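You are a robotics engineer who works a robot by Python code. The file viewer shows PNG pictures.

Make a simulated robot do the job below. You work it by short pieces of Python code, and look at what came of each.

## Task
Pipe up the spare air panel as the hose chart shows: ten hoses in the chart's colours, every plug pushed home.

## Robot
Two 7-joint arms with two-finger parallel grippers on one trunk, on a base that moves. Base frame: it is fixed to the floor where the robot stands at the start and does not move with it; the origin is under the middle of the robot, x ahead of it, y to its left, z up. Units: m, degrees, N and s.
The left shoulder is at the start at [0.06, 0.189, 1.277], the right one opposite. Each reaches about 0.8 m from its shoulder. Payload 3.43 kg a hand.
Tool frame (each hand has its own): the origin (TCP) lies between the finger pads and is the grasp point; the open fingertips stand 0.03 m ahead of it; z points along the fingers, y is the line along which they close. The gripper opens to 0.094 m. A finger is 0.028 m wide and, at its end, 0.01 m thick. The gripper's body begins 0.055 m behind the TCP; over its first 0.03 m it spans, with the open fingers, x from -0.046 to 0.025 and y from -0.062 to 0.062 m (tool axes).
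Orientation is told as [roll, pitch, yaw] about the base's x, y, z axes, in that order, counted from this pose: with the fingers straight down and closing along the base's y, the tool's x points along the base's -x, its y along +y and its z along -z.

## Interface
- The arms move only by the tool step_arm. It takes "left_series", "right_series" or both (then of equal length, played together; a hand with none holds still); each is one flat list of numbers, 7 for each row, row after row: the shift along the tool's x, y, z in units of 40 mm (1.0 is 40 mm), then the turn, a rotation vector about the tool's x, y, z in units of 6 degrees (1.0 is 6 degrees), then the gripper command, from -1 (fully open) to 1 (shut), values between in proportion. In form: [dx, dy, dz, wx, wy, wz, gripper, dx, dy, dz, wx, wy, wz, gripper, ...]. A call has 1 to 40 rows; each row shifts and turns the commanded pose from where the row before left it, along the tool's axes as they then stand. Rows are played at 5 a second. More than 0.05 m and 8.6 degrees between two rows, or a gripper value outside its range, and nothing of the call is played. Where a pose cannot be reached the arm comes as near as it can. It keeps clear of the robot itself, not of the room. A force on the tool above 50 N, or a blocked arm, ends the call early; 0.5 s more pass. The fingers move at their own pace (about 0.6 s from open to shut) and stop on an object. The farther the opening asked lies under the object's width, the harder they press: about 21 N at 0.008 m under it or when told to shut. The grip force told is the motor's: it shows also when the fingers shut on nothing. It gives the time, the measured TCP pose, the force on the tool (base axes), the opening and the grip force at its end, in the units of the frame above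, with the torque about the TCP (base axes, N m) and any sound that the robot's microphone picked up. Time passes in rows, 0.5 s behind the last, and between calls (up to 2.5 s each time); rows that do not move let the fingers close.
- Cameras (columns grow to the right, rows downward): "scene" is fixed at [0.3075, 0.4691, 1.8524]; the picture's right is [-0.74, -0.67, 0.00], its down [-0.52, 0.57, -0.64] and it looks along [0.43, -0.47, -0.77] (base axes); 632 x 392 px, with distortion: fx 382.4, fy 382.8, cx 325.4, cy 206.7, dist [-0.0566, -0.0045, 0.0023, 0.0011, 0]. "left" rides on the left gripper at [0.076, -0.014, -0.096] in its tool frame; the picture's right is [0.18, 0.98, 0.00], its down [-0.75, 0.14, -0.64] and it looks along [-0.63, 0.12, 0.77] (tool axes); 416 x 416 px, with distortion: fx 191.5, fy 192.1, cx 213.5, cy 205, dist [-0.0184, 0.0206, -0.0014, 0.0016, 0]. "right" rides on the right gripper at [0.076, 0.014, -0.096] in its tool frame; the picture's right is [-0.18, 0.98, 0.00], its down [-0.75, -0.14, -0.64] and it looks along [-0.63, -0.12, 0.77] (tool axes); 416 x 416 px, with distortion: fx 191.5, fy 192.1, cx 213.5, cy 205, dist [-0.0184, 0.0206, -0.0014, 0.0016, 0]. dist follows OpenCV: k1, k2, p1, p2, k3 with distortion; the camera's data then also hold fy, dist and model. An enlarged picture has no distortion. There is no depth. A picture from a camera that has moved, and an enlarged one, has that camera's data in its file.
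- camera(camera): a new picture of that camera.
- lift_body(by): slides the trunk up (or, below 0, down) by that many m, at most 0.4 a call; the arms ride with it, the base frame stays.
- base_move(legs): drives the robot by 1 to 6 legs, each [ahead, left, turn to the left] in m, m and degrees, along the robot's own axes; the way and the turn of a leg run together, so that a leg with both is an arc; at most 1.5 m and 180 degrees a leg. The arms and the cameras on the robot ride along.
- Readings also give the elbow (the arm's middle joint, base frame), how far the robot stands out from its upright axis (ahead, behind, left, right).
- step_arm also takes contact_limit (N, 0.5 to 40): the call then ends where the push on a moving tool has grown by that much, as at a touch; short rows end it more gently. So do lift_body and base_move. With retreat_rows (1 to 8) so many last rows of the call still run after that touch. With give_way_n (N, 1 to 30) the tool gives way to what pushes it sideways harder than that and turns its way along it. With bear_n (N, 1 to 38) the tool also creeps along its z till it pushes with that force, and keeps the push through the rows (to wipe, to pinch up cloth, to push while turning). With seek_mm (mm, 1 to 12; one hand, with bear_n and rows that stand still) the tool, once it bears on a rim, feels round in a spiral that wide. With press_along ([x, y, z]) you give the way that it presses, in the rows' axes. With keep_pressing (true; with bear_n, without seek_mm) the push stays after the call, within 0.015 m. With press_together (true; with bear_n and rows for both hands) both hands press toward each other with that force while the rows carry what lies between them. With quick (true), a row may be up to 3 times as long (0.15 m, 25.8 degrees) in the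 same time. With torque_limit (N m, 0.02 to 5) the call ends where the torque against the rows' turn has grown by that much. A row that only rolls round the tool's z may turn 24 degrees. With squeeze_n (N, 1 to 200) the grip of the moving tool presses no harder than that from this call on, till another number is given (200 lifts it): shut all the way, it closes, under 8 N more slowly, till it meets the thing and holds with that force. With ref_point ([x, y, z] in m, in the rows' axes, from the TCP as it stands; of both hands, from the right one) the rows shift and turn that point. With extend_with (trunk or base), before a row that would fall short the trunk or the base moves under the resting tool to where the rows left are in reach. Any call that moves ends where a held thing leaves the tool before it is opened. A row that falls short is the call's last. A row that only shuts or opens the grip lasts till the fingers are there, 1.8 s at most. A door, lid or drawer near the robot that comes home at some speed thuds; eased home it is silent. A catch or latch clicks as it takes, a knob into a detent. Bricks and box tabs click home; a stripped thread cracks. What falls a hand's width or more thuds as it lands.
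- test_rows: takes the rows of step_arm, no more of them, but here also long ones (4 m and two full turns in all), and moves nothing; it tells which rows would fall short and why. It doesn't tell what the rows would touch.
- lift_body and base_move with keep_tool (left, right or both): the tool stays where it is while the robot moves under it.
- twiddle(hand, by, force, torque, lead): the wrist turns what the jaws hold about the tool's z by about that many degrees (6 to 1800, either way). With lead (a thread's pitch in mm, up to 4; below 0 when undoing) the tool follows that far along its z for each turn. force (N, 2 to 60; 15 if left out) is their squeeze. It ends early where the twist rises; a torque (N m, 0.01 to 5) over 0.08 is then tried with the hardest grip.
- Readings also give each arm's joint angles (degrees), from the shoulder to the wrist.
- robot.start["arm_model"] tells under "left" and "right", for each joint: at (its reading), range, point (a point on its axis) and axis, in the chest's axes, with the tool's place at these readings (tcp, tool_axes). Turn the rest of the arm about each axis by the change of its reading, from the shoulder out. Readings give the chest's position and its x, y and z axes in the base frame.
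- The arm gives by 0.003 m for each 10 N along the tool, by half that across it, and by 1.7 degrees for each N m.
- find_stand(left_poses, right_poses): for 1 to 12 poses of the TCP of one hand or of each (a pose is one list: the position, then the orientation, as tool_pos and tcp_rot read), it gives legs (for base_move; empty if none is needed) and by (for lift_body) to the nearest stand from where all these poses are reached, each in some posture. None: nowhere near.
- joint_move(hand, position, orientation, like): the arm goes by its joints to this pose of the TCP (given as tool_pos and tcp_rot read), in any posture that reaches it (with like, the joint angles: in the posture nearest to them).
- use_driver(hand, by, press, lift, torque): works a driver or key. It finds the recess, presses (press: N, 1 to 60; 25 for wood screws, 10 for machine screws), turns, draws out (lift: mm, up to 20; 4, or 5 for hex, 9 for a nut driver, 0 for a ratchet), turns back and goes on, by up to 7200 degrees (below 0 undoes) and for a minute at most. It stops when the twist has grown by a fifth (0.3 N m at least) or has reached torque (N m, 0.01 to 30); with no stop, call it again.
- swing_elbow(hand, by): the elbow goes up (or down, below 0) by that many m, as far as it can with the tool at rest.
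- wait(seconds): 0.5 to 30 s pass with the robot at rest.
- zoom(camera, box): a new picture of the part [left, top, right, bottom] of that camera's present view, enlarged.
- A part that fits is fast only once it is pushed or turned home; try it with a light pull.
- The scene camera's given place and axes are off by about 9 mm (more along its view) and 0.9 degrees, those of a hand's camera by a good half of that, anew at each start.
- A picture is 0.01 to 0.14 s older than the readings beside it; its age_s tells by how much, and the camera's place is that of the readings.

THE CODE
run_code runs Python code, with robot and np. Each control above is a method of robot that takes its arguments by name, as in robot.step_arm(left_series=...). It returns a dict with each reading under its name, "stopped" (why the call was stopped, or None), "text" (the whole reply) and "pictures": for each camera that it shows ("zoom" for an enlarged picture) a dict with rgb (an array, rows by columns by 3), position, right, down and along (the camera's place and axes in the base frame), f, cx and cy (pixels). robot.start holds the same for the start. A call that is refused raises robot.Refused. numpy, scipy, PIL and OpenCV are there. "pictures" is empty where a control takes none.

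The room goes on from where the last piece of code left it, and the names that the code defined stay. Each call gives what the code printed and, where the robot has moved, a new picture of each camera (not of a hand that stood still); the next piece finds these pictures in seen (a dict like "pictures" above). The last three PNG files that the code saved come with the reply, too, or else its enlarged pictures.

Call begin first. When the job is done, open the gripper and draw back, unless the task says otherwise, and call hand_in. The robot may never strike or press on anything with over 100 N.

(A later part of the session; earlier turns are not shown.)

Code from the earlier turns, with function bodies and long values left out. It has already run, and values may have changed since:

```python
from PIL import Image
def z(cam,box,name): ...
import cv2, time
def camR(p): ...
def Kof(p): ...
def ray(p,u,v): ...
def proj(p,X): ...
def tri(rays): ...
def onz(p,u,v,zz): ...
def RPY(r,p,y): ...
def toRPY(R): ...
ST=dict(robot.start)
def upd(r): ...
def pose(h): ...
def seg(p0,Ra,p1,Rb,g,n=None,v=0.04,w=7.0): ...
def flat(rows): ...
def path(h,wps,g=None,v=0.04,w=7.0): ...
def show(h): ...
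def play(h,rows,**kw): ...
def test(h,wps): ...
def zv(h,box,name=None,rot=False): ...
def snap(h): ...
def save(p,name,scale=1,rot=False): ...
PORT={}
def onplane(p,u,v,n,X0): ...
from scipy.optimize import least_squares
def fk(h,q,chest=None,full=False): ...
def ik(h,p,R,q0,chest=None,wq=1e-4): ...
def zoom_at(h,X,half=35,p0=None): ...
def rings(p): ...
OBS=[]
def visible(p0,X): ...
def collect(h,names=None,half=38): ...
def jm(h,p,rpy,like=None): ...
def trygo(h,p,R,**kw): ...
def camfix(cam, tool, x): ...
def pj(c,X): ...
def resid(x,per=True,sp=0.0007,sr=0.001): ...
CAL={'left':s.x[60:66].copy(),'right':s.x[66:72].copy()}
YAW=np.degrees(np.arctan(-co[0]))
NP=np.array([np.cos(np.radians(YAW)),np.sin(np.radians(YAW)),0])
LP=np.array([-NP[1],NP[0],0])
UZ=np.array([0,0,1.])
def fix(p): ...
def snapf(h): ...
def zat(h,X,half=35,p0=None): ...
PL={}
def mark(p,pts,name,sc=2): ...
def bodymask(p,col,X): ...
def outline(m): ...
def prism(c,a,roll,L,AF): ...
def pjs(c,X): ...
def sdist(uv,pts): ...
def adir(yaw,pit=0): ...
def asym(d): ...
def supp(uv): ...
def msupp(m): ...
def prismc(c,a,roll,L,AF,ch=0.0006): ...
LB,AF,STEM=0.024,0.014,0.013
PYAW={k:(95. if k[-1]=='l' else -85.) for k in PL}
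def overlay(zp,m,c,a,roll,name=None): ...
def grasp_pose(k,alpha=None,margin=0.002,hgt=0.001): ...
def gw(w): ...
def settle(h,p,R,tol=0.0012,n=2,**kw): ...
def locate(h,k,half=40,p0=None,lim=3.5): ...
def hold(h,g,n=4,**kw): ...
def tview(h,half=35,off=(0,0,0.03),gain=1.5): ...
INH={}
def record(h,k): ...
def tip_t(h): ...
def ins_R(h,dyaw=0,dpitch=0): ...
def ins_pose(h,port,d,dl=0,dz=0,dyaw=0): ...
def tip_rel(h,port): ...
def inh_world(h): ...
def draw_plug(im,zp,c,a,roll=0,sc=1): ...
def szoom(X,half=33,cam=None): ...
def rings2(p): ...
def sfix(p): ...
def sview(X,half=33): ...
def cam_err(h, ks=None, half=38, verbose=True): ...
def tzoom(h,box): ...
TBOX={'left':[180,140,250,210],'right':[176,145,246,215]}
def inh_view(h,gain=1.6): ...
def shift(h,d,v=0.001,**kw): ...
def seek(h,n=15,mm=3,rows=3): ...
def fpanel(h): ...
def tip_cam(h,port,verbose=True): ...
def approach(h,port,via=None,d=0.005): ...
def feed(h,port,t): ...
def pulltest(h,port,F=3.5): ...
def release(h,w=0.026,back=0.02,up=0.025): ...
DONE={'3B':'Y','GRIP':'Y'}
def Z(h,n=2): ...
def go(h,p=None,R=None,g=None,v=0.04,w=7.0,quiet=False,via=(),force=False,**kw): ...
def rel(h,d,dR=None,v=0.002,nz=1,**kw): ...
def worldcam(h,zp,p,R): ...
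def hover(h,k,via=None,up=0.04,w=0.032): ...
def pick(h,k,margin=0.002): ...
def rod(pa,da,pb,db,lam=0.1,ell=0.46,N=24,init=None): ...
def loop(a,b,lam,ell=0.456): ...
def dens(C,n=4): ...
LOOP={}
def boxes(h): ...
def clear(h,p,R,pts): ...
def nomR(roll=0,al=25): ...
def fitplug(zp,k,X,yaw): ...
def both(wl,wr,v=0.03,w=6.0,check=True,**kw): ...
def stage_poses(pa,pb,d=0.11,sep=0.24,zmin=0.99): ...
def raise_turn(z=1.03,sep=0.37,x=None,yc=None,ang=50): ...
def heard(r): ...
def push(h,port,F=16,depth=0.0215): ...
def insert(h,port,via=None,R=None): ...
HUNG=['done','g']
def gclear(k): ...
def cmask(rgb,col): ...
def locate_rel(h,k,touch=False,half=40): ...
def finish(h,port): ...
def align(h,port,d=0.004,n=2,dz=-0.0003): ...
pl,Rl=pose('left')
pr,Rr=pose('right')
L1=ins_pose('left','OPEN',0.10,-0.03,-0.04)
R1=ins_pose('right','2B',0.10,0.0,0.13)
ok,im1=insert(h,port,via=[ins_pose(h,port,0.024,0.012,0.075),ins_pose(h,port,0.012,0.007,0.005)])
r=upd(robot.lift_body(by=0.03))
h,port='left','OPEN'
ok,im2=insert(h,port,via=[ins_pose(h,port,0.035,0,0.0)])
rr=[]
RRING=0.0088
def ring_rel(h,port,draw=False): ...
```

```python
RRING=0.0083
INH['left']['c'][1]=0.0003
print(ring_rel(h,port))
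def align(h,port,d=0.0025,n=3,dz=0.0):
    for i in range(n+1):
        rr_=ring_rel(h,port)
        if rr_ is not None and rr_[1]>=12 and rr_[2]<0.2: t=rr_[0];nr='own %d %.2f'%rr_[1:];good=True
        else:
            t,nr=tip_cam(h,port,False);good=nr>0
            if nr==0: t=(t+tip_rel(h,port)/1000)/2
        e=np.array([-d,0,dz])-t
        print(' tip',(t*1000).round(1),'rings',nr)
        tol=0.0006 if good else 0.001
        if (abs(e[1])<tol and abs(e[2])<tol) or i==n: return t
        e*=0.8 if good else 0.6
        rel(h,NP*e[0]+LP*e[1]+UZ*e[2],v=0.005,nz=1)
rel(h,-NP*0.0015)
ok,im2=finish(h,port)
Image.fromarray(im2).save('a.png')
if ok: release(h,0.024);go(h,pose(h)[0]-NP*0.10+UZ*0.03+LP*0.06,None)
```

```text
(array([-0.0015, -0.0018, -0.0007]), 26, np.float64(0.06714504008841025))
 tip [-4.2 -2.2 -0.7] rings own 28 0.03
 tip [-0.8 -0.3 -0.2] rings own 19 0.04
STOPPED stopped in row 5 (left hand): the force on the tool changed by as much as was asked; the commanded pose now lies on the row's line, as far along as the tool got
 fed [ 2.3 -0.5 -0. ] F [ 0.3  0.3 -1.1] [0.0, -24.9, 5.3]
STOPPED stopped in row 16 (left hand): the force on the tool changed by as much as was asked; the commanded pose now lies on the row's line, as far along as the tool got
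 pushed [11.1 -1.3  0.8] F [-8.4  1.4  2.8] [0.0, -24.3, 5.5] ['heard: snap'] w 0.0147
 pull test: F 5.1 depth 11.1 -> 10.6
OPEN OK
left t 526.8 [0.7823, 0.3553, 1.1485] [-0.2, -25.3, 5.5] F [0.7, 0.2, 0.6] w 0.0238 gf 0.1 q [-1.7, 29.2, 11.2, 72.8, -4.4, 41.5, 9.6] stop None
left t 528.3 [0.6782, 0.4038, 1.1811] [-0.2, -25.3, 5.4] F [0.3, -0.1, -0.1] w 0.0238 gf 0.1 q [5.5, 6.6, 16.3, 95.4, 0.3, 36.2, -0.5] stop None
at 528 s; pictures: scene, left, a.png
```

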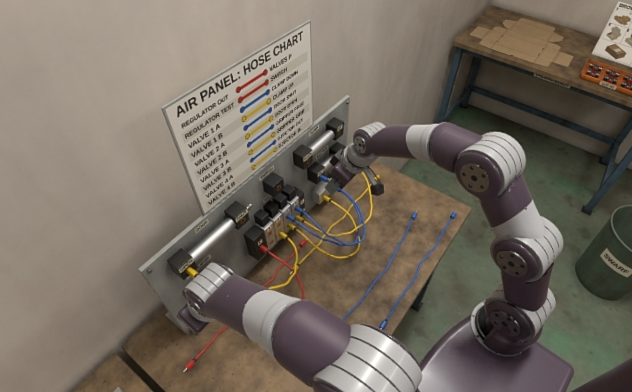

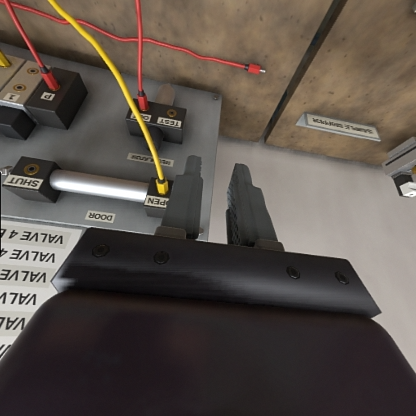

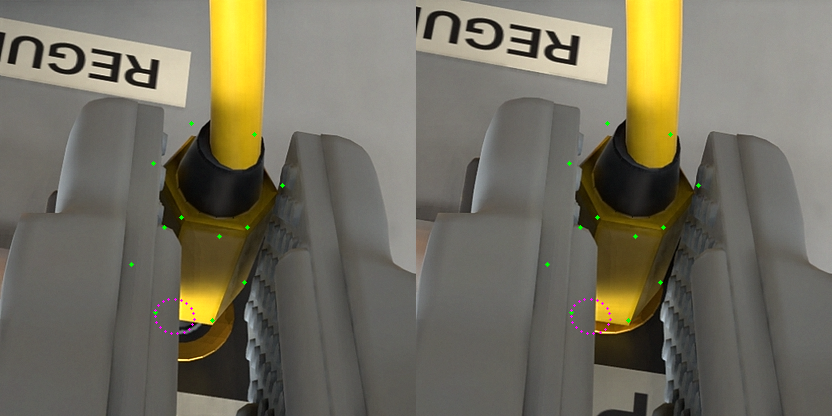

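```python
for k in('Y4l','Y4r'): PL.pop(k)
HUNG.append('f')
both([((0.56,0.45,1.15),RPY(0,-15,10))],[((0.58,-0.20,1.15),RPY(0,-15,0))])
def seat_sheet(keys,name='a.png',per=6):
    tiles=[]
    for k in keys:
        zp=sview(PORT[k]-NP*0.01);u,v=pjs(zp,(PORT[k]-NP*0.01)[None])[0].astype(int)
        sc=4;t=cv2.resize(zp['rgb'][v-35:v+35,u-40:u+40],None,fx=3,fy=3,interpolation=cv2.INTER_CUBIC)
        t=np.clip(t*1.3,0,255).astype(np.uint8)
        for uu,vv in pjs(zp,prism(PORT[k]-NP*LB/2,NP,0,LB,AF)): cv2.circle(t,(int((uu-u+40+.5)*3),int((vv-v+35+.5)*3)),1,(0,255,0),-1)
        cv2.putText(t,k,(3,14),0,0.5,(255,255,255),1);tiles.append(t)
    while len(tiles)%per: tiles.append(tiles[0]*0)
    Image.fromarray(np.vstack([np.hstack(tiles[i:i+per]) for i in range(0,len(tiles),per)])).save(name)
seat_sheet(list(DONE),per=4)
```

```text
left t 530.6 [0.5594, 0.4489, 1.1496] [0.5, -14.9, 10.0] F [-0.3, 0.2, 0.1] w 0.0238 gf 0.1 q [15.4, -6.5, 19.9, 112.3, 1.6, 39.3, -6.5] stop None
right t 530.6 [0.5805, -0.2017, 1.1482] [0.1, -14.9, 0.2] F [0.3, 0.9, 0.3] w 0.0227 gf 0.0 q [31.5, 5.1, 16.9, 101.0, 11.1, 44.7, -38.5] stop None
at 531 s; pictures: scene, right, left, a.png
```

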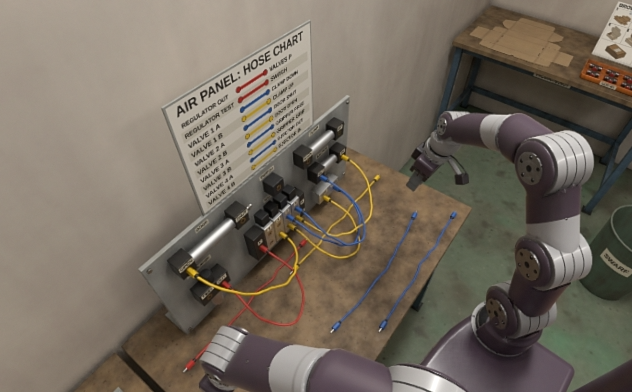

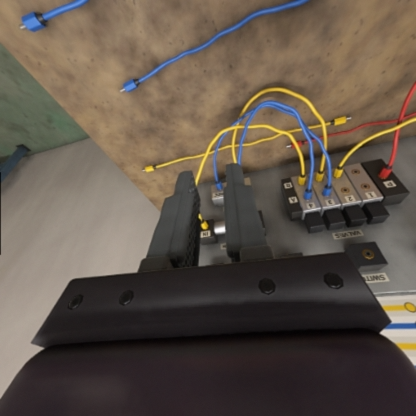

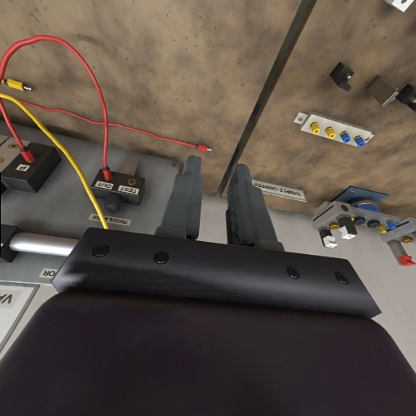

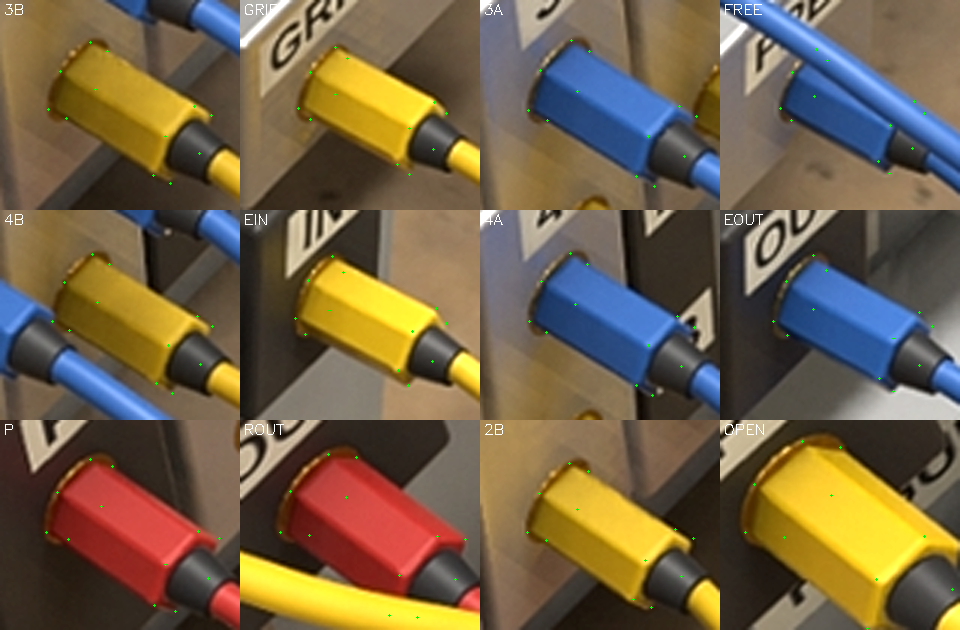

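```python
r=upd(robot.lift_body(by=0.10))
r=upd(robot.base_move(legs=[[0,-0.28,0],[0.13,0,0]]));print(r['stopped'],ST['robot x, y, heading'],ST['chest position']);show('left');show('right')
def vgrasp_pose(k,flip=False,al=0):
    R=RPY(0,-al,PYAW[k]+(180 if flip else 0));c=PL[k].copy();c[2]=0.801
    return c-R@np.array([0,0,0.03])+UZ*0.014*abs(np.sin(np.radians(al))),R
p,R=vgrasp_pose('Y1r')
print({k2:np.round(min(clear('right',p+UZ*d,R,LOOP[k2]) for d in(0,0.02,0.04,0.06,0.1))[0],3) for k2 in HUNG})
go('right',p+UZ*0.05,R,g=gw(0.034),via=[(p+[-0.06,-0.06,0.22],R),(p+[0,-0.03,0.12],R)])
e,_,_,im=locate_rel('right','Y1r');Image.fromarray(im).save('a.png')
```

```text
None [0.2966, -0.1031, 0.1] [0.3008, -0.1051, 1.2733]
left t 535.8 [0.6949, 0.1723, 1.2498] [0.5, -14.8, 9.9] F [-0.7, -0.2, 0.2] w 0.0238 gf 0.0 q [15.5, -5.3, 17.4, 113.9, 1.5, 39.0, -6.6] stop None
right t 535.8 [0.713, -0.4774, 1.2483] [-0.1, -15.0, 0.1] F [-0.4, -0.3, 0.2] w 0.0227 gf 0.1 q [31.5, 4.7, 17.5, 100.7, 11.0, 44.7, -38.5] stop None
{'done': np.float64(0.148), 'g': np.float64(0.093), 'i': np.float64(0.035), 'h': np.float64(0.148), 'a': np.float64(0.444), 'f': np.float64(0.365)}
right t 540.7 [0.8348, -0.4146, 0.8837] [0.1, -0.1, -84.4] F [-0.3, -0.3, -0.3] w 0.0339 gf 0.0 q [14.2, 70.3, 18.9, 56.8, -0.1, 33.8, 70.3] stop None
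  Y1r [ 0.8332 -0.4162  0.807 ] -84.5 rms 1.31 moved [ 0.3 -2.1  0. ]
at 541 s; pictures: scene, right, left, a.png
```

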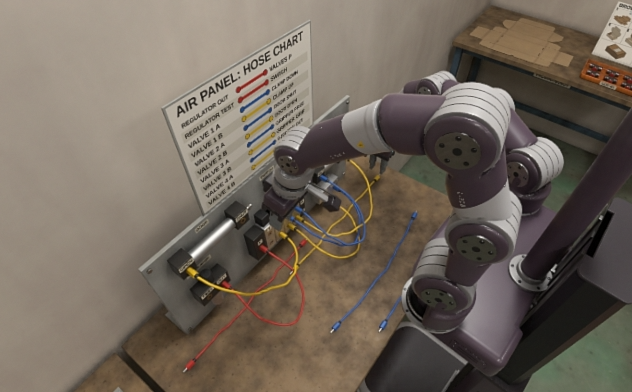

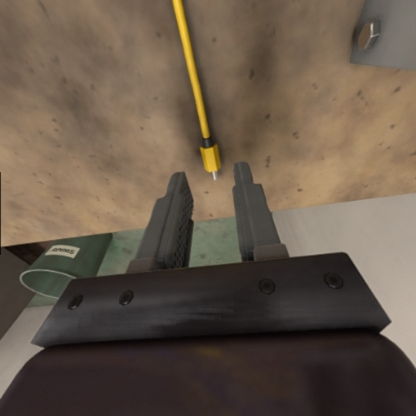

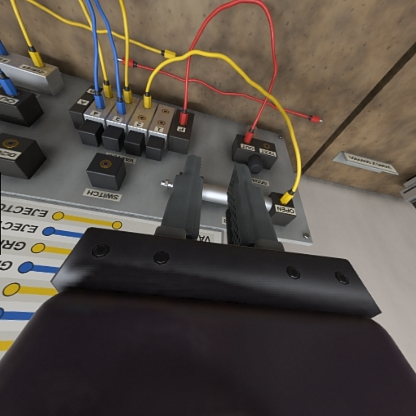

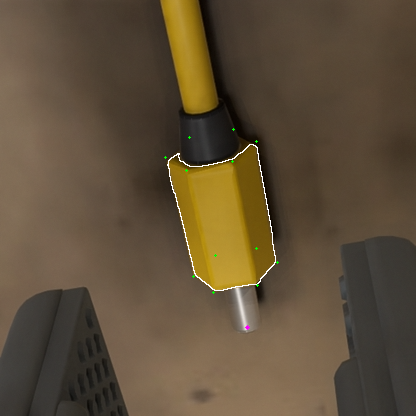

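```python
h='right'
p,R=vgrasp_pose('Y1r')
go(h,p+UZ*0.004,R,v=0.015)
r=rel(h,-UZ*0.010,v=0.001,nz=0,contact_limit=2.5);print(pose(h)[0])
hold(h,1,5);show(h)
p=pose(h)[0]
go(h,(0.80,-0.62,0.90),None,via=[(p+[0,-0.005,0.02],None)],v=0.012,contact_limit=6)
a=z('scene',[270,140,430,290],'a.png')
```

```text
right t 542.3 [0.8332, -0.4142, 0.8344] [-0.1, 0.0, -84.5] F [0.6, 0.8, -1.1] w 0.0339 gf 0.0 q [14.4, 80.1, 17.0, 49.5, -0.1, 33.4, 70.1] stop None
STOPPED stopped in row 7 (right hand): the force on the tool changed by as much as was asked; the commanded pose now lies on the row's line, as far along as the tool got
[ 0.833  -0.4151  0.8305]
right t 545.5 [0.8328, -0.4148, 0.8305] [-0.2, 0.0, -84.5] F [-0.2, -0.6, -0.1] w 0.0148 gf 21.3 q [14.4, 81.0, 16.7, 48.8, -0.1, 33.5, 70.2] stop None
right t 555.1 [0.7997, -0.6229, 0.8972] [-0.2, 0.0, -84.5] F [0.0, 0.0, 0.3] w 0.0148 gf 21.0 q [36.7, 85.4, 6.0, 37.8, -0.1, 50.9, 47.8] stop None
a.png (389, 632, 3) {'position': array([0.3075, 0.4691, 1.8524]), 'right': array([-0.7419, -0.6705,  0.    ]), 'down': array([-0.5161,  0.5711, -0.6384]), 'along': array([ 0.428 , -0.4737, -0.7697]), 'f': 988.1, 'cx': 251.9, 'cy': 173.5, 'age_s': 0.049}
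at 555 s; pictures: scene, right, a.png
```

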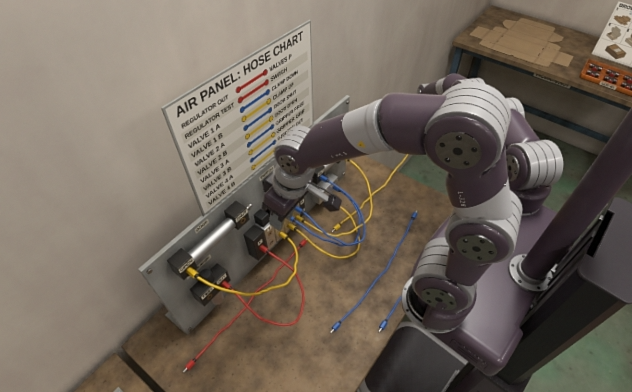

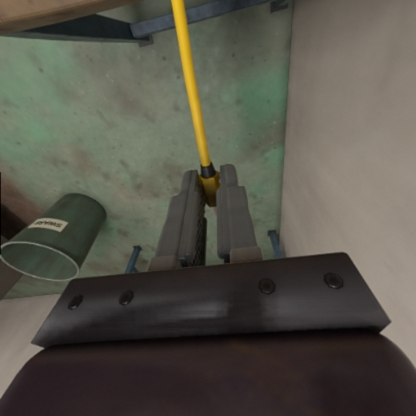

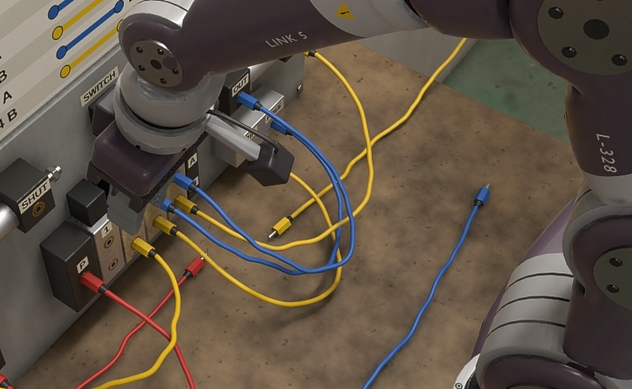

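```python
go(h,(0.70,-0.76,0.95),RPY(0,-20,-84.5),v=0.015,contact_limit=6)
a=z('scene',[300,130,470,270],'a.png')
go(h,(0.58,-0.74,1.12),RPY(0,-30,-84.5),v=0.02,contact_limit=6)
b=z('scene',[300,130,470,270],'b.png')
```

```text
right t 563.2 [0.7005, -0.7594, 0.9514] [0.4, -19.9, -84.4] F [-0.2, -0.9, 0.3] w 0.0148 gf 21.2 q [50.0, 65.6, 18.5, 53.2, -23.8, 27.8, 54.1] stop None
a.png (389, 632, 3) {'position': array([0.3075, 0.4691, 1.8524]), 'right': array([-0.7419, -0.6705,  0.    ]), 'down': array([-0.5161,  0.5711, -0.6384]), 'along': array([ 0.428 , -0.4737, -0.7697]), 'f': 1053.7, 'cx': 149.7, 'cy': 213.9, 'age_s': 0.087}
right t 572.9 [0.5818, -0.7416, 1.1219] [-0.5, -29.9, -84.6] F [0.4, 0.8, 0.0] w 0.0148 gf 21.2 q [58.4, 19.4, 36.5, 83.8, -45.6, 18.6, 67.3] stop None
b.png (389, 632, 3) {'position': array([0.3075, 0.4691, 1.8524]), 'right': array([-0.7419, -0.6705,  0.    ]), 'down': array([-0.5161,  0.5711, -0.6384]), 'along': array([ 0.428 , -0.4737, -0.7697]), 'f': 1053.7, 'cx': 149.7, 'cy': 213.9, 'age_s': 0.063}
at 573 s; pictures: scene, right, a.png, b.png
```

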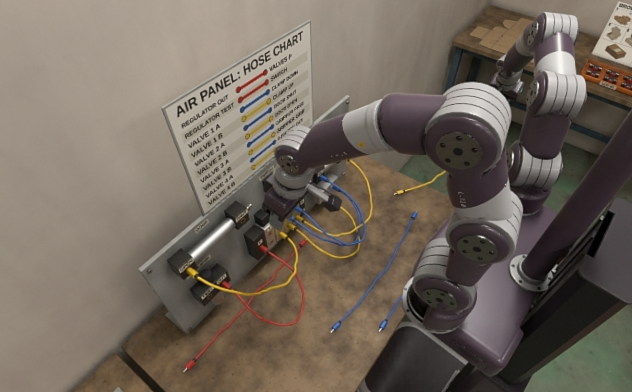

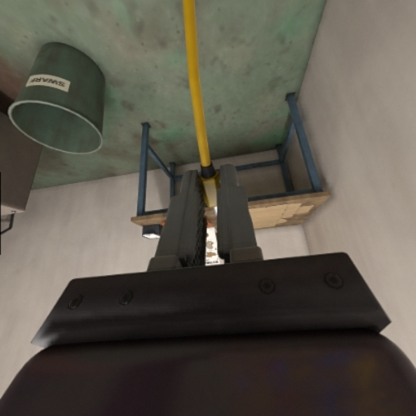

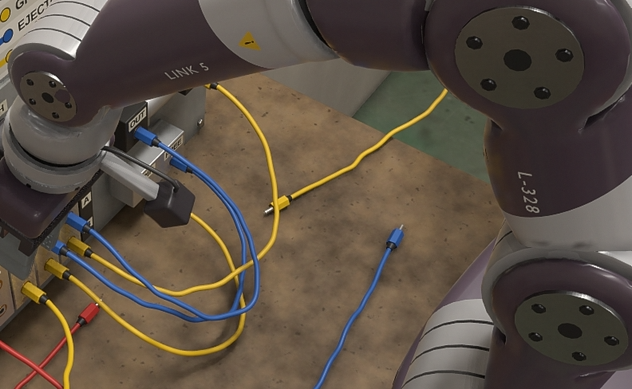

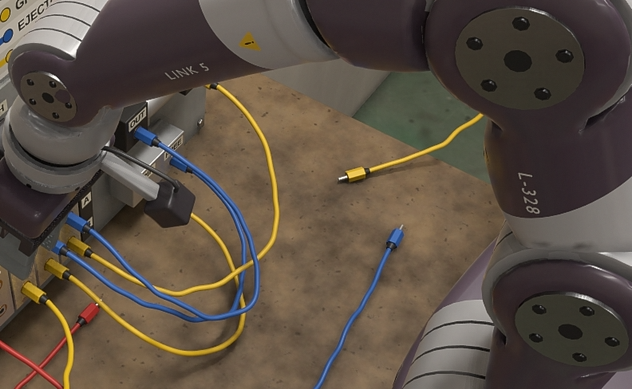

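```python
go(h,(0.63,-0.62,1.24),RPY(0,-35,-84.5),v=0.02)
r=upd(robot.lift_body(by=0.12));show(h)
go('left',(0.66,0.32,1.36),RPY(0,-20,20))
r=upd(robot.base_move(legs=[[-0.10,0,0],[-0.02,0.12,0]]));print(r['stopped'],ST['robot x, y, heading'],ST['chest position']);show('left');show('right')
```

```text
right t 575.7 [0.6273, -0.6149, 1.2352] [0.1, -35.0, -84.6] F [-0.3, -0.2, -0.7] w 0.0148 gf 20.8 q [38.8, -6.7, 38.7, 97.0, -46.9, 34.1, 81.5] stop None
right t 577.7 [0.628, -0.6163, 1.3552] [0.1, -35.0, -84.6] F [-0.5, -0.4, 0.1] w 0.0148 gf 21.0 q [38.7, -5.9, 36.8, 98.0, -46.7, 34.2, 81.4] stop None
left t 579.9 [0.6593, 0.32, 1.3592] [0.0, -20.2, 20.1] F [0.1, -0.3, 0.1] w 0.0238 gf 0.0 q [42.3, -1.3, 19.9, 109.1, 13.6, 34.3, -32.4] stop None
None [0.1761, 0.013, -0.4] [0.1795, 0.0169, 1.3912]
left t 582.8 [0.5414, 0.4393, 1.3586] [-0.1, -20.1, 19.8] F [0.1, 0.1, -0.4] w 0.0238 gf 0.0 q [42.3, -1.3, 19.9, 109.1, 13.6, 34.3, -32.4] stop None
right t 582.8 [0.5053, -0.4961, 1.3569] [0.2, -35.2, -84.7] F [0.0, 0.3, -0.6] w 0.0148 gf 20.7 q [38.7, -6.2, 37.1, 98.1, -47.3, 34.0, 81.8] stop None
at 583 s; pictures: scene, right, left
```

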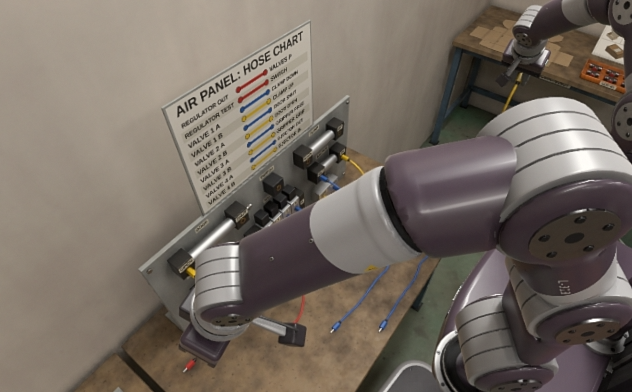

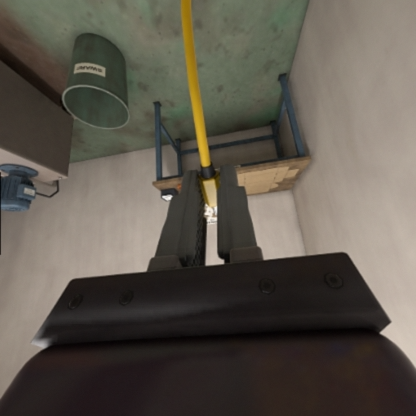

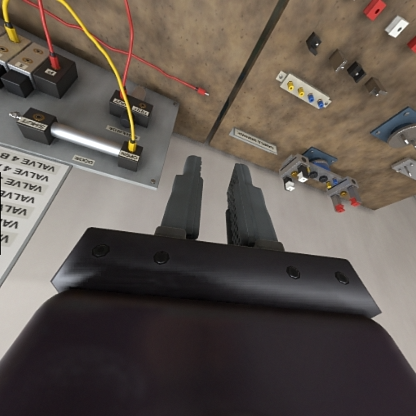

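```python
go('left',(0.50,0.50,1.28),RPY(0,-8,-70))
r=upd(robot.base_move(legs=[[-0.02,0.15,0]]));print(r['stopped'],ST['robot x, y, heading'])
print(test('right',[((0.53,-0.1,1.36),RPY(0,-25,-80)),((0.515,0.14,1.36),RPY(0,-20,-75))]))
go('right',(0.515,0.14,1.36),RPY(0,-20,-75),via=[((0.53,-0.1,1.36),RPY(0,-25,-80))],v=0.02)
r=upd(robot.wait(seconds=2))
```

```text
left t 589.7 [0.5028, 0.4999, 1.2803] [0.0, -8.0, -70.4] F [0.4, 0.3, 0.0] w 0.0238 gf 0.1 q [52.3, 19.0, 22.8, 89.8, 8.5, 53.0, -127.9] stop None
None [0.1607, 0.1638, -0.1]
right hand would fall short: row 5, 6 (row 5: joint 6 at its end (1 is at the shoulder); short by 0.049 m and 1.0 degrees; another posture of the arm reaches the last pose; with extend_with the robot looks for a place from which the rows are in reach)
Traceback (most recent call last):
  File "code83", line 5, in <module>
    go('right',(0.515,0.14,1.36),RPY(0,-20,-75),via=[((0.53,-0.1,1.36),RPY(0,-25,-80))],v=0.02)
    ~~^^^^^^^^^^^^^^^^^^^^^^^^^^^^^^^^^^^^^^^^^^^^^^^^^^^^^^^^^^^^^^^^^^^^^^^^^^^^^^^^^^^^^^^^^
  File "code44", line 9, in go
    if 'every row is in reach' not in t and not force: raise RuntimeError(t)
                                                       ^^^^^^^^^^^^^^^^^^^^^
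RuntimeError: right hand would fall short: row 19, 20, 21, 22, 23, 24, 25, 26 (row 19: joint 6 at its end (1 is at the shoulder); short by 0.007 m and 0.0 degrees; another posture of the arm reaches the last pose; with extend_with the robot looks for a place from which the rows are in reach)
at 593 s; pictures: scene, right, left
```

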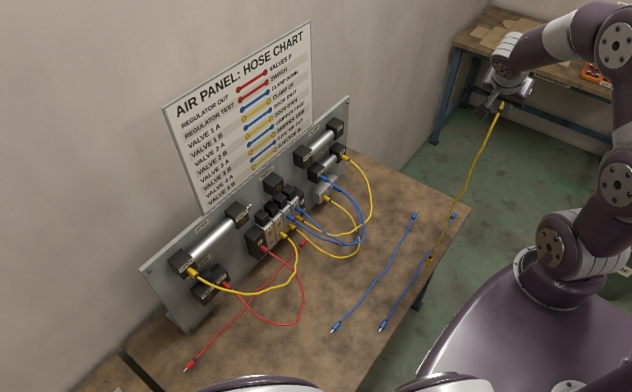

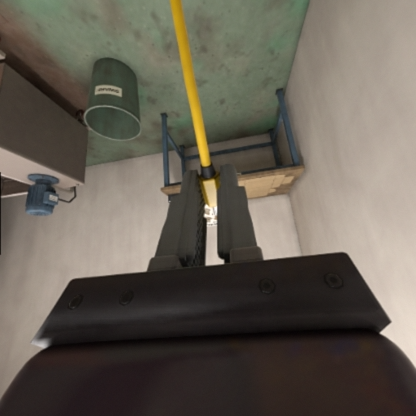

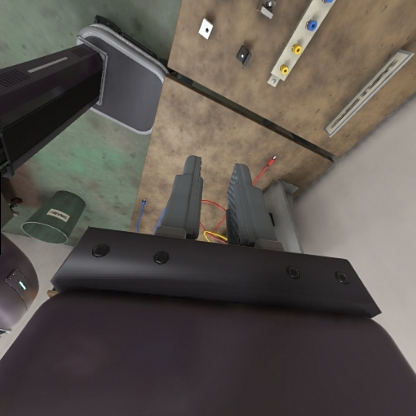

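```python
go('right',(0.595,0.17,1.35),RPY(0,-28,-42),via=[((0.55,-0.1,1.35),RPY(0,-28,-62))],v=0.02)
r=upd(robot.wait(seconds=2))
ps=sfix(snap('scene'));pr=snapf('right');pl=snapf('left')
mark(ps,{'t':(0.515,0.25,0.88),'g':(0.515,0.25,0.8)},'a.png')
```

```text
right t 603.1 [0.5952, 0.1663, 1.3504] [0.3, -27.8, -42.2] F [0.4, -0.5, 0.2] w 0.0148 gf 21.2 q [-40.1, 11.8, 26.3, 88.1, -34.6, 54.7, 102.8] stop None
at 606 s; pictures: scene, right, a.png
```

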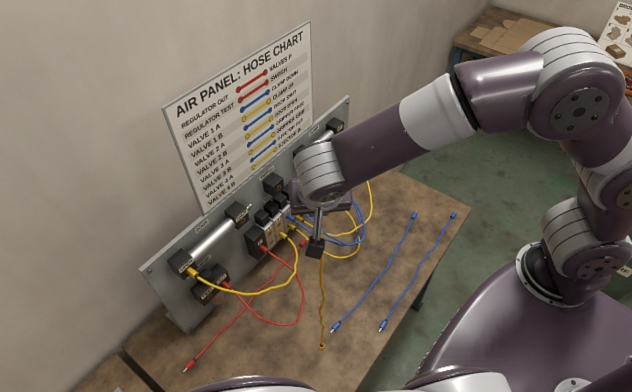

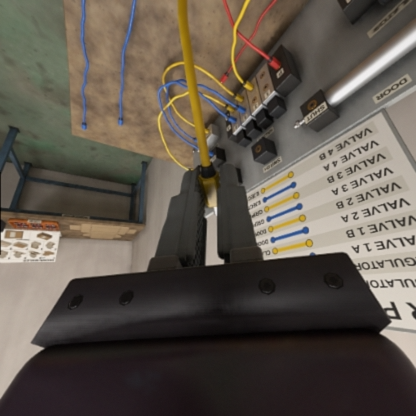

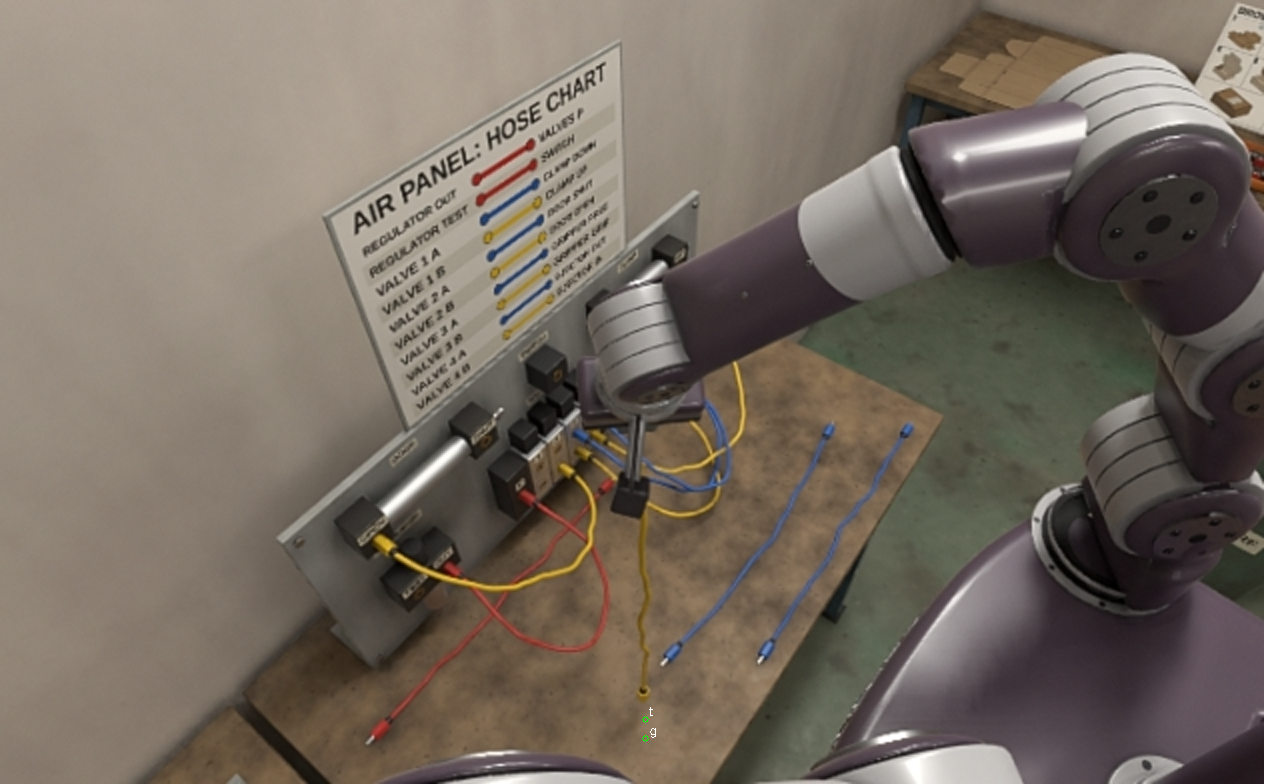

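```python
r=upd(robot.lift_body(by=-0.05))
go('right',(0.56,0.06,1.22),RPY(0,-28,-60),v=0.015)
r=upd(robot.lift_body(by=-0.04))
go('right',(0.55,-0.07,1.10),RPY(0,-22,-80),v=0.015)
r=upd(robot.lift_body(by=-0.06))
go('right',(0.553,-0.275,0.87),RPY(0,0,-84.5),via=[((0.55,-0.18,0.96),RPY(0,-12,-84.5))],v=0.015)
```

```text
right t 610.4 [0.5608, 0.0629, 1.2184] [-0.1, -28.3, -59.5] F [-0.3, 0.0, -0.2] w 0.0148 gf 20.9 q [-30.8, 6.2, 38.9, 99.8, -43.0, 44.0, 124.1] stop None
right t 614.6 [0.5495, -0.0689, 1.1005] [-0.1, -21.6, -80.1] F [1.0, 0.5, -0.8] w 0.0148 gf 20.9 q [-5.9, 10.1, 48.1, 98.8, -47.4, 29.9, 128.8] stop None
right t 621.4 [0.5504, -0.2763, 0.8698] [0.0, -0.3, -84.7] F [-0.3, 0.0, 0.4] w 0.0148 gf 20.1 q [36.6, 64.1, 14.0, 85.8, -0.3, 16.0, 48.1] stop None
at 621 s; pictures: scene, right, left
```

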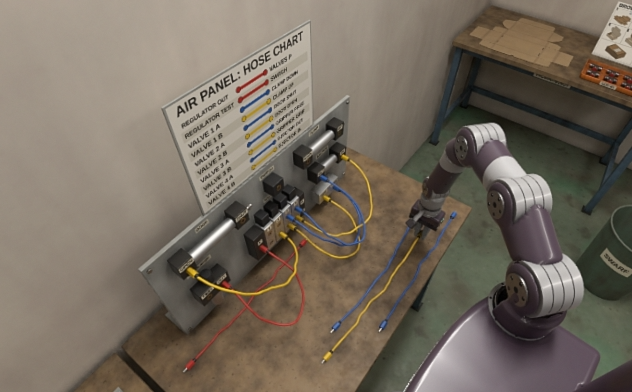

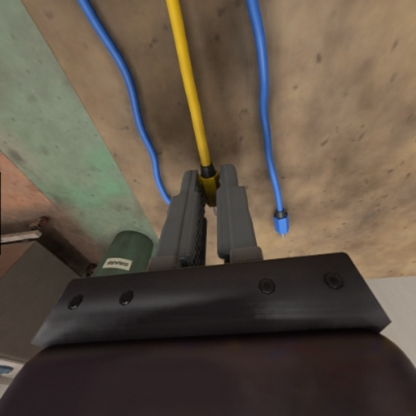

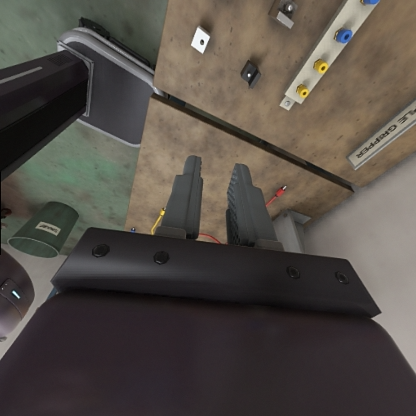

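```python
h='right'
go(h,(0.557,-0.278,0.836),RPY(0,0,-84.5),v=0.012)
r=rel(h,-UZ*0.012,v=0.001,nz=0,contact_limit=2.5);pp=pose(h)[0];print(pp)
hold(h,gw(0.03),4);rel(h,UZ*0.12,v=0.02)
PL['Y1r']=np.r_[pp[:2],0.807];PYAW['Y1r']=-84.5
ps=sfix(snap('scene'));PL['Y1l']=onz(ps,327,356,0.807);PYAW['Y1l']=95;print(PL['Y1l'])
go('left',(0.52,0.45,1.12),RPY(0,-10,20),g=gw(0.032))
go('right',(0.55,-0.15,1.0),RPY(0,-12,-50))
r=upd(robot.base_move(legs=[[-0.02,-0.15,0]]));print(r['stopped'],ST['robot x, y, heading'])
r=upd(robot.lift_body(by=-0.06));print(ST['chest position'])
go('left',(0.50,0.17,0.97),RPY(0,-10,50));go('right',(0.54,-0.26,0.96),RPY(0,-10,-45))
ims=[locate('left','Y1l')[1],locate('right','Y1r')[1]]
Image.fromarray(np.hstack(ims)).save('b.png')
```

```text
right t 622.5 [0.5575, -0.2779, 0.8344] [0.0, 0.1, -84.4] F [-0.7, 0.6, 0.3] w 0.0148 gf 20.5 q [36.5, 70.7, 13.5, 79.7, 0.7, 16.2, 47.1] stop None
STOPPED stopped in row 8 (right hand): the force on the tool changed by as much as was asked; the commanded pose now lies on the row's line, as far along as the tool got
[ 0.5585 -0.2763  0.8294]
[0.5272 0.2173 0.807 ]
left t 630.7 [0.5222, 0.4493, 1.121] [0.0, -10.0, 20.0] F [-0.1, 0.8, -0.4] w 0.0317 gf 0.1 q [18.1, -4.1, 36.7, 114.0, -0.9, 23.3, 2.8] stop None
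right t 632.6 [0.5512, -0.1495, 0.9992] [-0.1, -12.1, -49.9] F [0.3, -0.3, 0.2] w 0.0296 gf 0.1 q [16.0, 18.0, 44.4, 101.2, -47.3, 9.1, 80.2] stop None
None [0.1396, 0.0082, -0.1]
[0.1399, 0.0114, 1.1997]
left t 636.7 [0.4965, 0.1721, 0.9708] [0.1, -10.2, 49.6] F [0.2, 0.4, -0.6] w 0.0317 gf 0.1 q [-11.5, -2.2, 60.5, 99.9, -28.4, 19.1, 87.9] stop None
right t 637.6 [0.5418, -0.2594, 0.9603] [0.0, -9.7, -45.0] F [-0.3, -0.5, -0.4] w 0.0296 gf 0.0 q [9.9, 24.3, 28.3, 111.0, -35.0, 10.1, 69.2] stop None
Y1l [0.5238 0.2194 0.807 ] 90.4 rms 0.73 moved [-3.4  2.1 -0. ]
Y1r [ 0.5596 -0.2772  0.807 ] -83.6 rms 1.0 moved [ 1.1 -0.9  0. ]
at 638 s; pictures: scene, right, left, b.png
```

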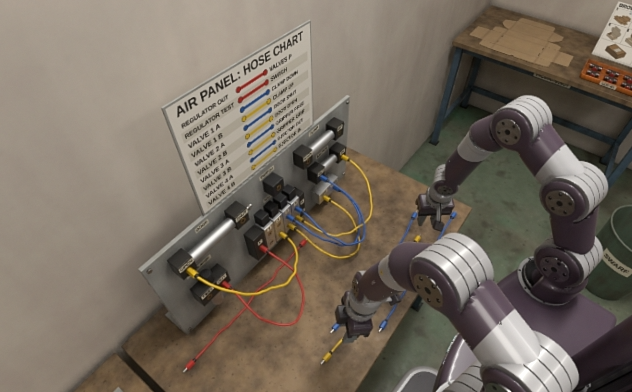

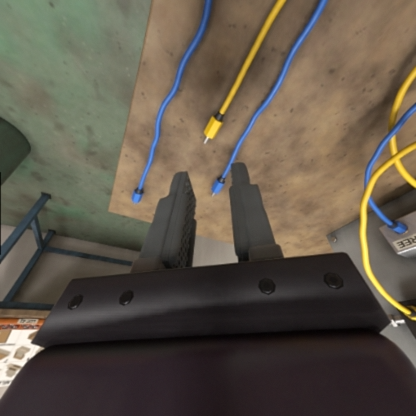

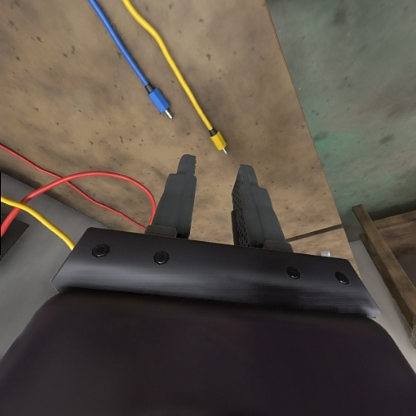

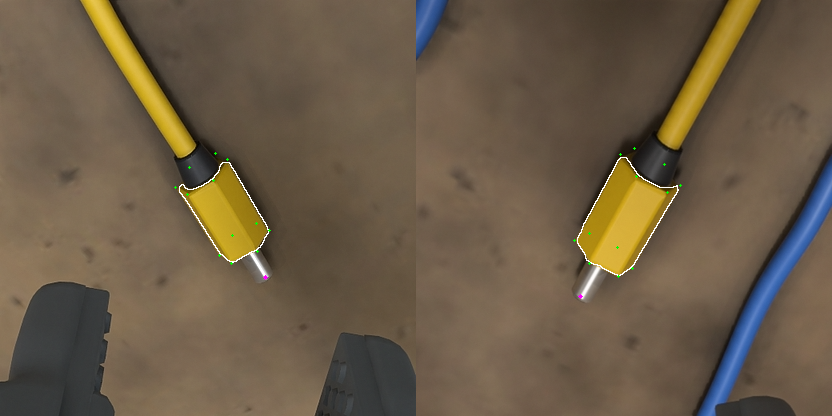

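```python
ims=[hover('left','Y1l')[3],hover('right','Y1r',w=0.028)[3]]
i2=pick('right','Y1r');Image.fromarray(i2).save('a.png')
i1=pick('left','Y1l')
Image.fromarray(np.vstack([i1,i2])).save('a.png')
pl,Rl=pose('left');pr,Rr=pose('right')
both([(pl+[0,-0.002,0.03],None)],[(pr+[0,0.002,0.03],None)],v=0.012)
raise_turn(z=1.12,x=0.57,yc=-0.04)
r=upd(robot.base_move(legs=[[0.05,-0.03,0]]));print(r['stopped'],ST['robot x, y, heading'],ST['chest position'])
L1=ins_pose('left','1B',0.10,0.0,0.17);R1=ins_pose('right','UP',0.12,0.08,0.0)
both([L1],[R1])
Image.fromarray(np.hstack([inh_view('left'),inh_view('right')])).save('b.png')
```

```text
left t 640.0 [0.5244, 0.2034, 0.8736] [0.1, -24.8, 90.8] F [0.3, 0.3, 0.6] w 0.0317 gf 0.1 q [-14.1, 19.4, 75.1, 65.0, -43.9, 35.7, 144.5] stop None
  Y1l [0.5259 0.2189 0.807 ] 90.6 rms 0.83 moved [ 2.1 -0.5  0. ]
right t 642.2 [0.5531, -0.2633, 0.8714] [-0.1, -25.2, -83.7] F [0.1, -0.2, 0.7] w 0.028 gf 0.0 q [-0.2, 25.9, 65.3, 70.4, -60.0, 29.1, 139.9] stop None
  Y1r [ 0.5583 -0.2775  0.807 ] -83.9 rms 1.13 moved [-1.2 -0.3  0. ]
STOPPED stopped in row 10 (right hand): the force on the tool changed by as much as was asked; the commanded pose now lies on the row's line, as far along as the tool got
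  Y1r [ 0.558  -0.2774  0.807 ] -82.6 rms 1.45 moved [-0.3  0.1  0. ]
  corner z 0.8006 axial err -0.5 lat -3.9 yaw 1.0
STOPPED stopped in row 5 (right hand): the force on the tool changed by as much as was asked; the commanded pose now lies on the row's line, as far along as the tool got
  Y1r [ 0.5591 -0.2772  0.807 ] -82.6 rms 1.04 moved [1.1 0.3 0. ]
  corner z 0.8 axial err 0.2 lat -0.5 yaw 0.2
  in hand right [-0.0032  0.      0.0304] [-0.9085  0.      0.4179] width 0.0149 grip 21.2
STOPPED stopped in row 8 (left hand): the force on the tool changed by as much as was asked; the commanded pose now lies on the row's line, as far along as the tool got
  Y1l [0.5245 0.2178 0.807 ] 88.4 rms 1.39 moved [-1.4 -1.1  0. ]
  corner z 0.8005 axial err -2.1 lat 1.1 yaw -2.4
STOPPED stopped in row 6 (left hand): the force on the tool changed by as much as was asked; the commanded pose now lies on the row's line, as far along as the tool got
  Y1l [0.5246 0.2165 0.807 ] 88.9 rms 1.33 moved [ 0.1 -1.2  0. ]
  corner z 0.7984 axial err 1.9 lat -1.6 yaw 0.2
STOPPED stopped in row 4 (left hand): the force on the tool changed by as much as was asked; the commanded pose now lies on the row's line, as far along as the tool got
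  Y1l [0.525  0.2179 0.807 ] 88.2 rms 1.33 moved [0.4 1.3 0. ]
  corner z 0.8011 axial err -0.1 lat 0.8 yaw -0.2
  in hand left [-0.0028  0.0006  0.0303] [-0.907   0.      0.4211] width 0.0145 grip 21.0
left t 661.4 [0.5255, 0.2002, 0.8653] [-0.3, -25.0, 88.6] F [-0.7, 0.6, 0.5] w 0.0145 gf 20.7 q [-14.8, 20.5, 76.2, 63.2, -45.8, 34.8, 144.9] stop None
right t 661.4 [0.5574, -0.2598, 0.8636] [0.1, -24.7, -82.9] F [-0.2, 0.1, -0.1] w 0.0148 gf 21.3 q [-0.8, 27.3, 66.0, 68.3, -59.8, 28.8, 139.4] stop None
left t 663.9 [0.5532, 0.1448, 1.1185] [-0.1, -24.7, 55.3] F [-0.3, 0.8, -0.2] w 0.0145 gf 20.7 q [-22.2, -11.1, 56.5, 87.4, -33.9, 46.9, 101.1] stop None
right t 663.9 [0.5901, -0.2217, 1.1197] [0.1, -25.2, -44.7] F [0.2, 0.2, 0.4] w 0.0148 gf 20.8 q [-2.8, -6.8, 49.1, 92.7, -35.7, 32.4, 75.8] stop None
None [0.1888, -0.018, -0.2] [0.193, -0.0216, 1.2201]
left t 668.6 [0.7147, 0.0884, 1.109] [-0.2, -25.2, 5.4] F [-0.1, -0.2, 0.4] w 0.0145 gf 21.4 q [-13.2, 8.3, 40.8, 84.2, -19.2, 23.8, 34.7] stop None
right t 668.6 [0.719, -0.1822, 1.1268] [0.0, -24.9, 5.3] F [1.1, 0.1, -0.1] w 0.0145 gf 21.0 q [-2.8, 6.2, 39.2, 85.5, 2.3, 24.1, -4.5] stop None
at 669 s; pictures: scene, right, left, a.png, b.png
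```

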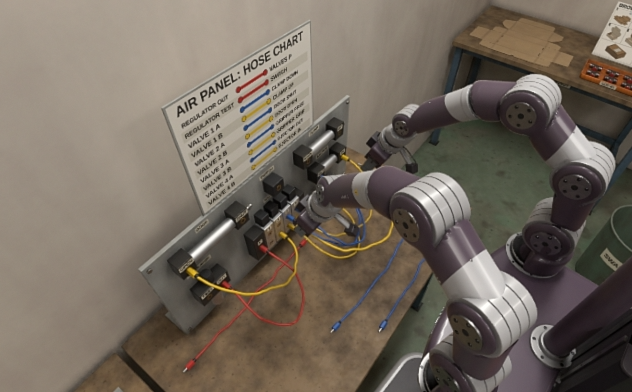

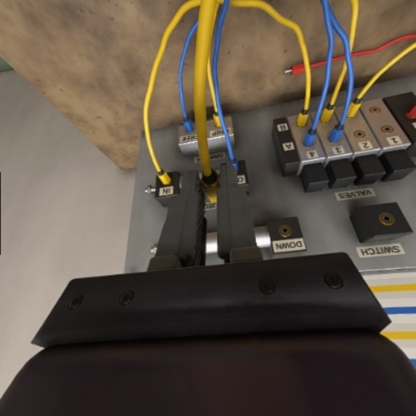

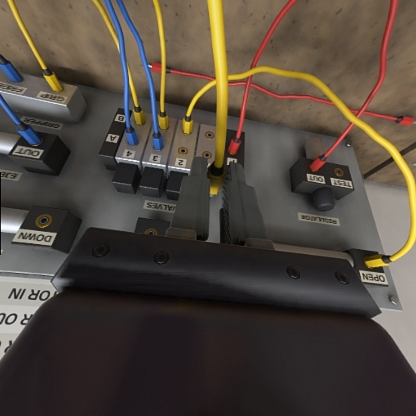

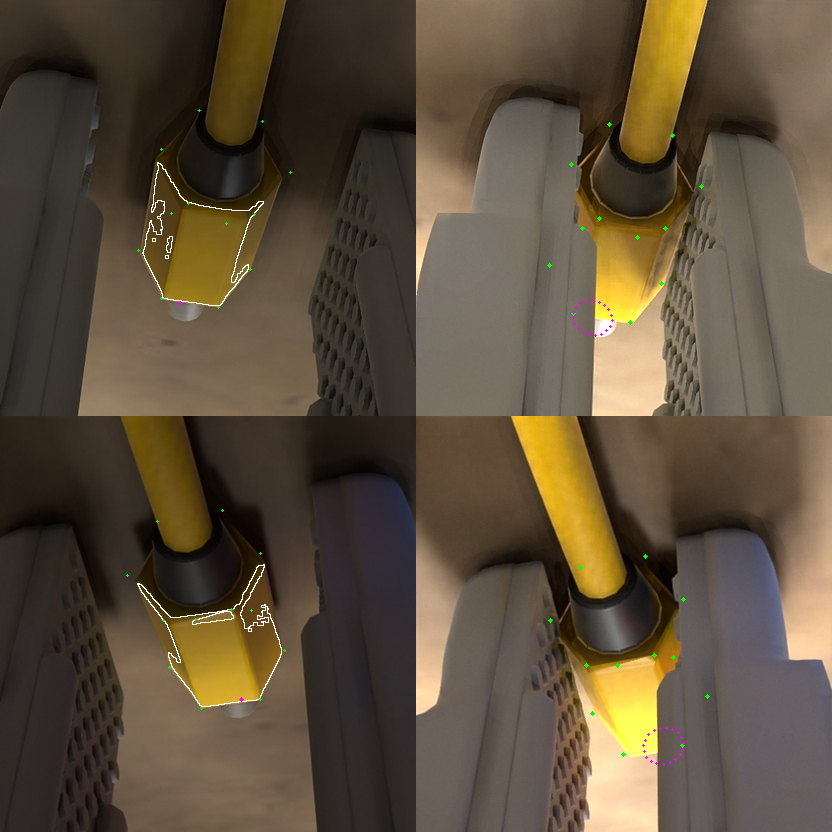

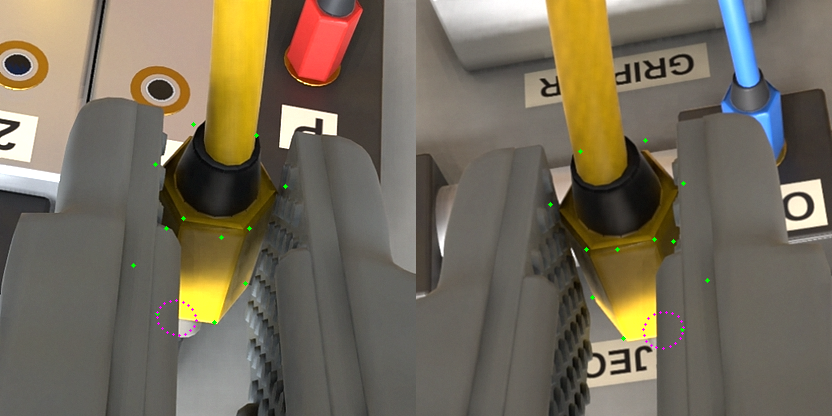

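```python
INH['left']['c'][1]=0.0005;INH['left']['a'][1]=0.04;INH['right']['c'][1]=0.0005;INH['right']['a'][1]=0.015
def ins_R(h,dyaw=0,dpitch=0):
    a=INH[h]['a'];al=np.degrees(np.arctan2(a[2],-a[0]))
    return RPY(0,-al-dpitch,YAW+dyaw-0.7*np.degrees(a[1]))
r=upd(robot.lift_body(by=-0.05))
h,port='left','1B'
ok,im1=insert(h,port,via=[ins_pose(h,port,0.02,-0.004,0.08),ins_pose(h,port,0.008,-0.003,0.02)])
Image.fromarray(im1).save('a.png')
```

```text
left t 677.6 [0.8107, 0.0961, 0.9381] [0.3, -25.1, 3.7] F [-0.1, 0.7, -1.5] w 0.0145 gf 21.1 q [-9.6, 40.5, 35.4, 60.0, -17.2, 20.3, 28.3] stop None
 tip [-6.   0.7  3.4] rings own 15 0.04
 tip [-2.3  0.2 -1.5] rings own 22 0.03
 tip [-4.6 -0.1  0.8] rings own 21 0.02
 tip [-2.3 -0.7 -0.2] rings own 24 0.04
STOPPED stopped in row 4 (left hand): the force on the tool changed by as much as was asked; the commanded pose now lies on the row's line, as far along as the tool got
 fed [-0.1 -0.4  0. ] F [0.1 0.6 1. ] [0.3, -25.2, 3.7]
STOPPED stopped in row 15 (left hand): the force on the tool changed by as much as was asked; the commanded pose now lies on the row's line, as far along as the tool got
 pushed [ 6.8  0.1 -4. ] F [-4.7  1.3  1.2] [0.3, -24.0, 4.2] [] w 0.0147
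1B NOT OK
at 685 s; pictures: scene, right, left, a.png
```

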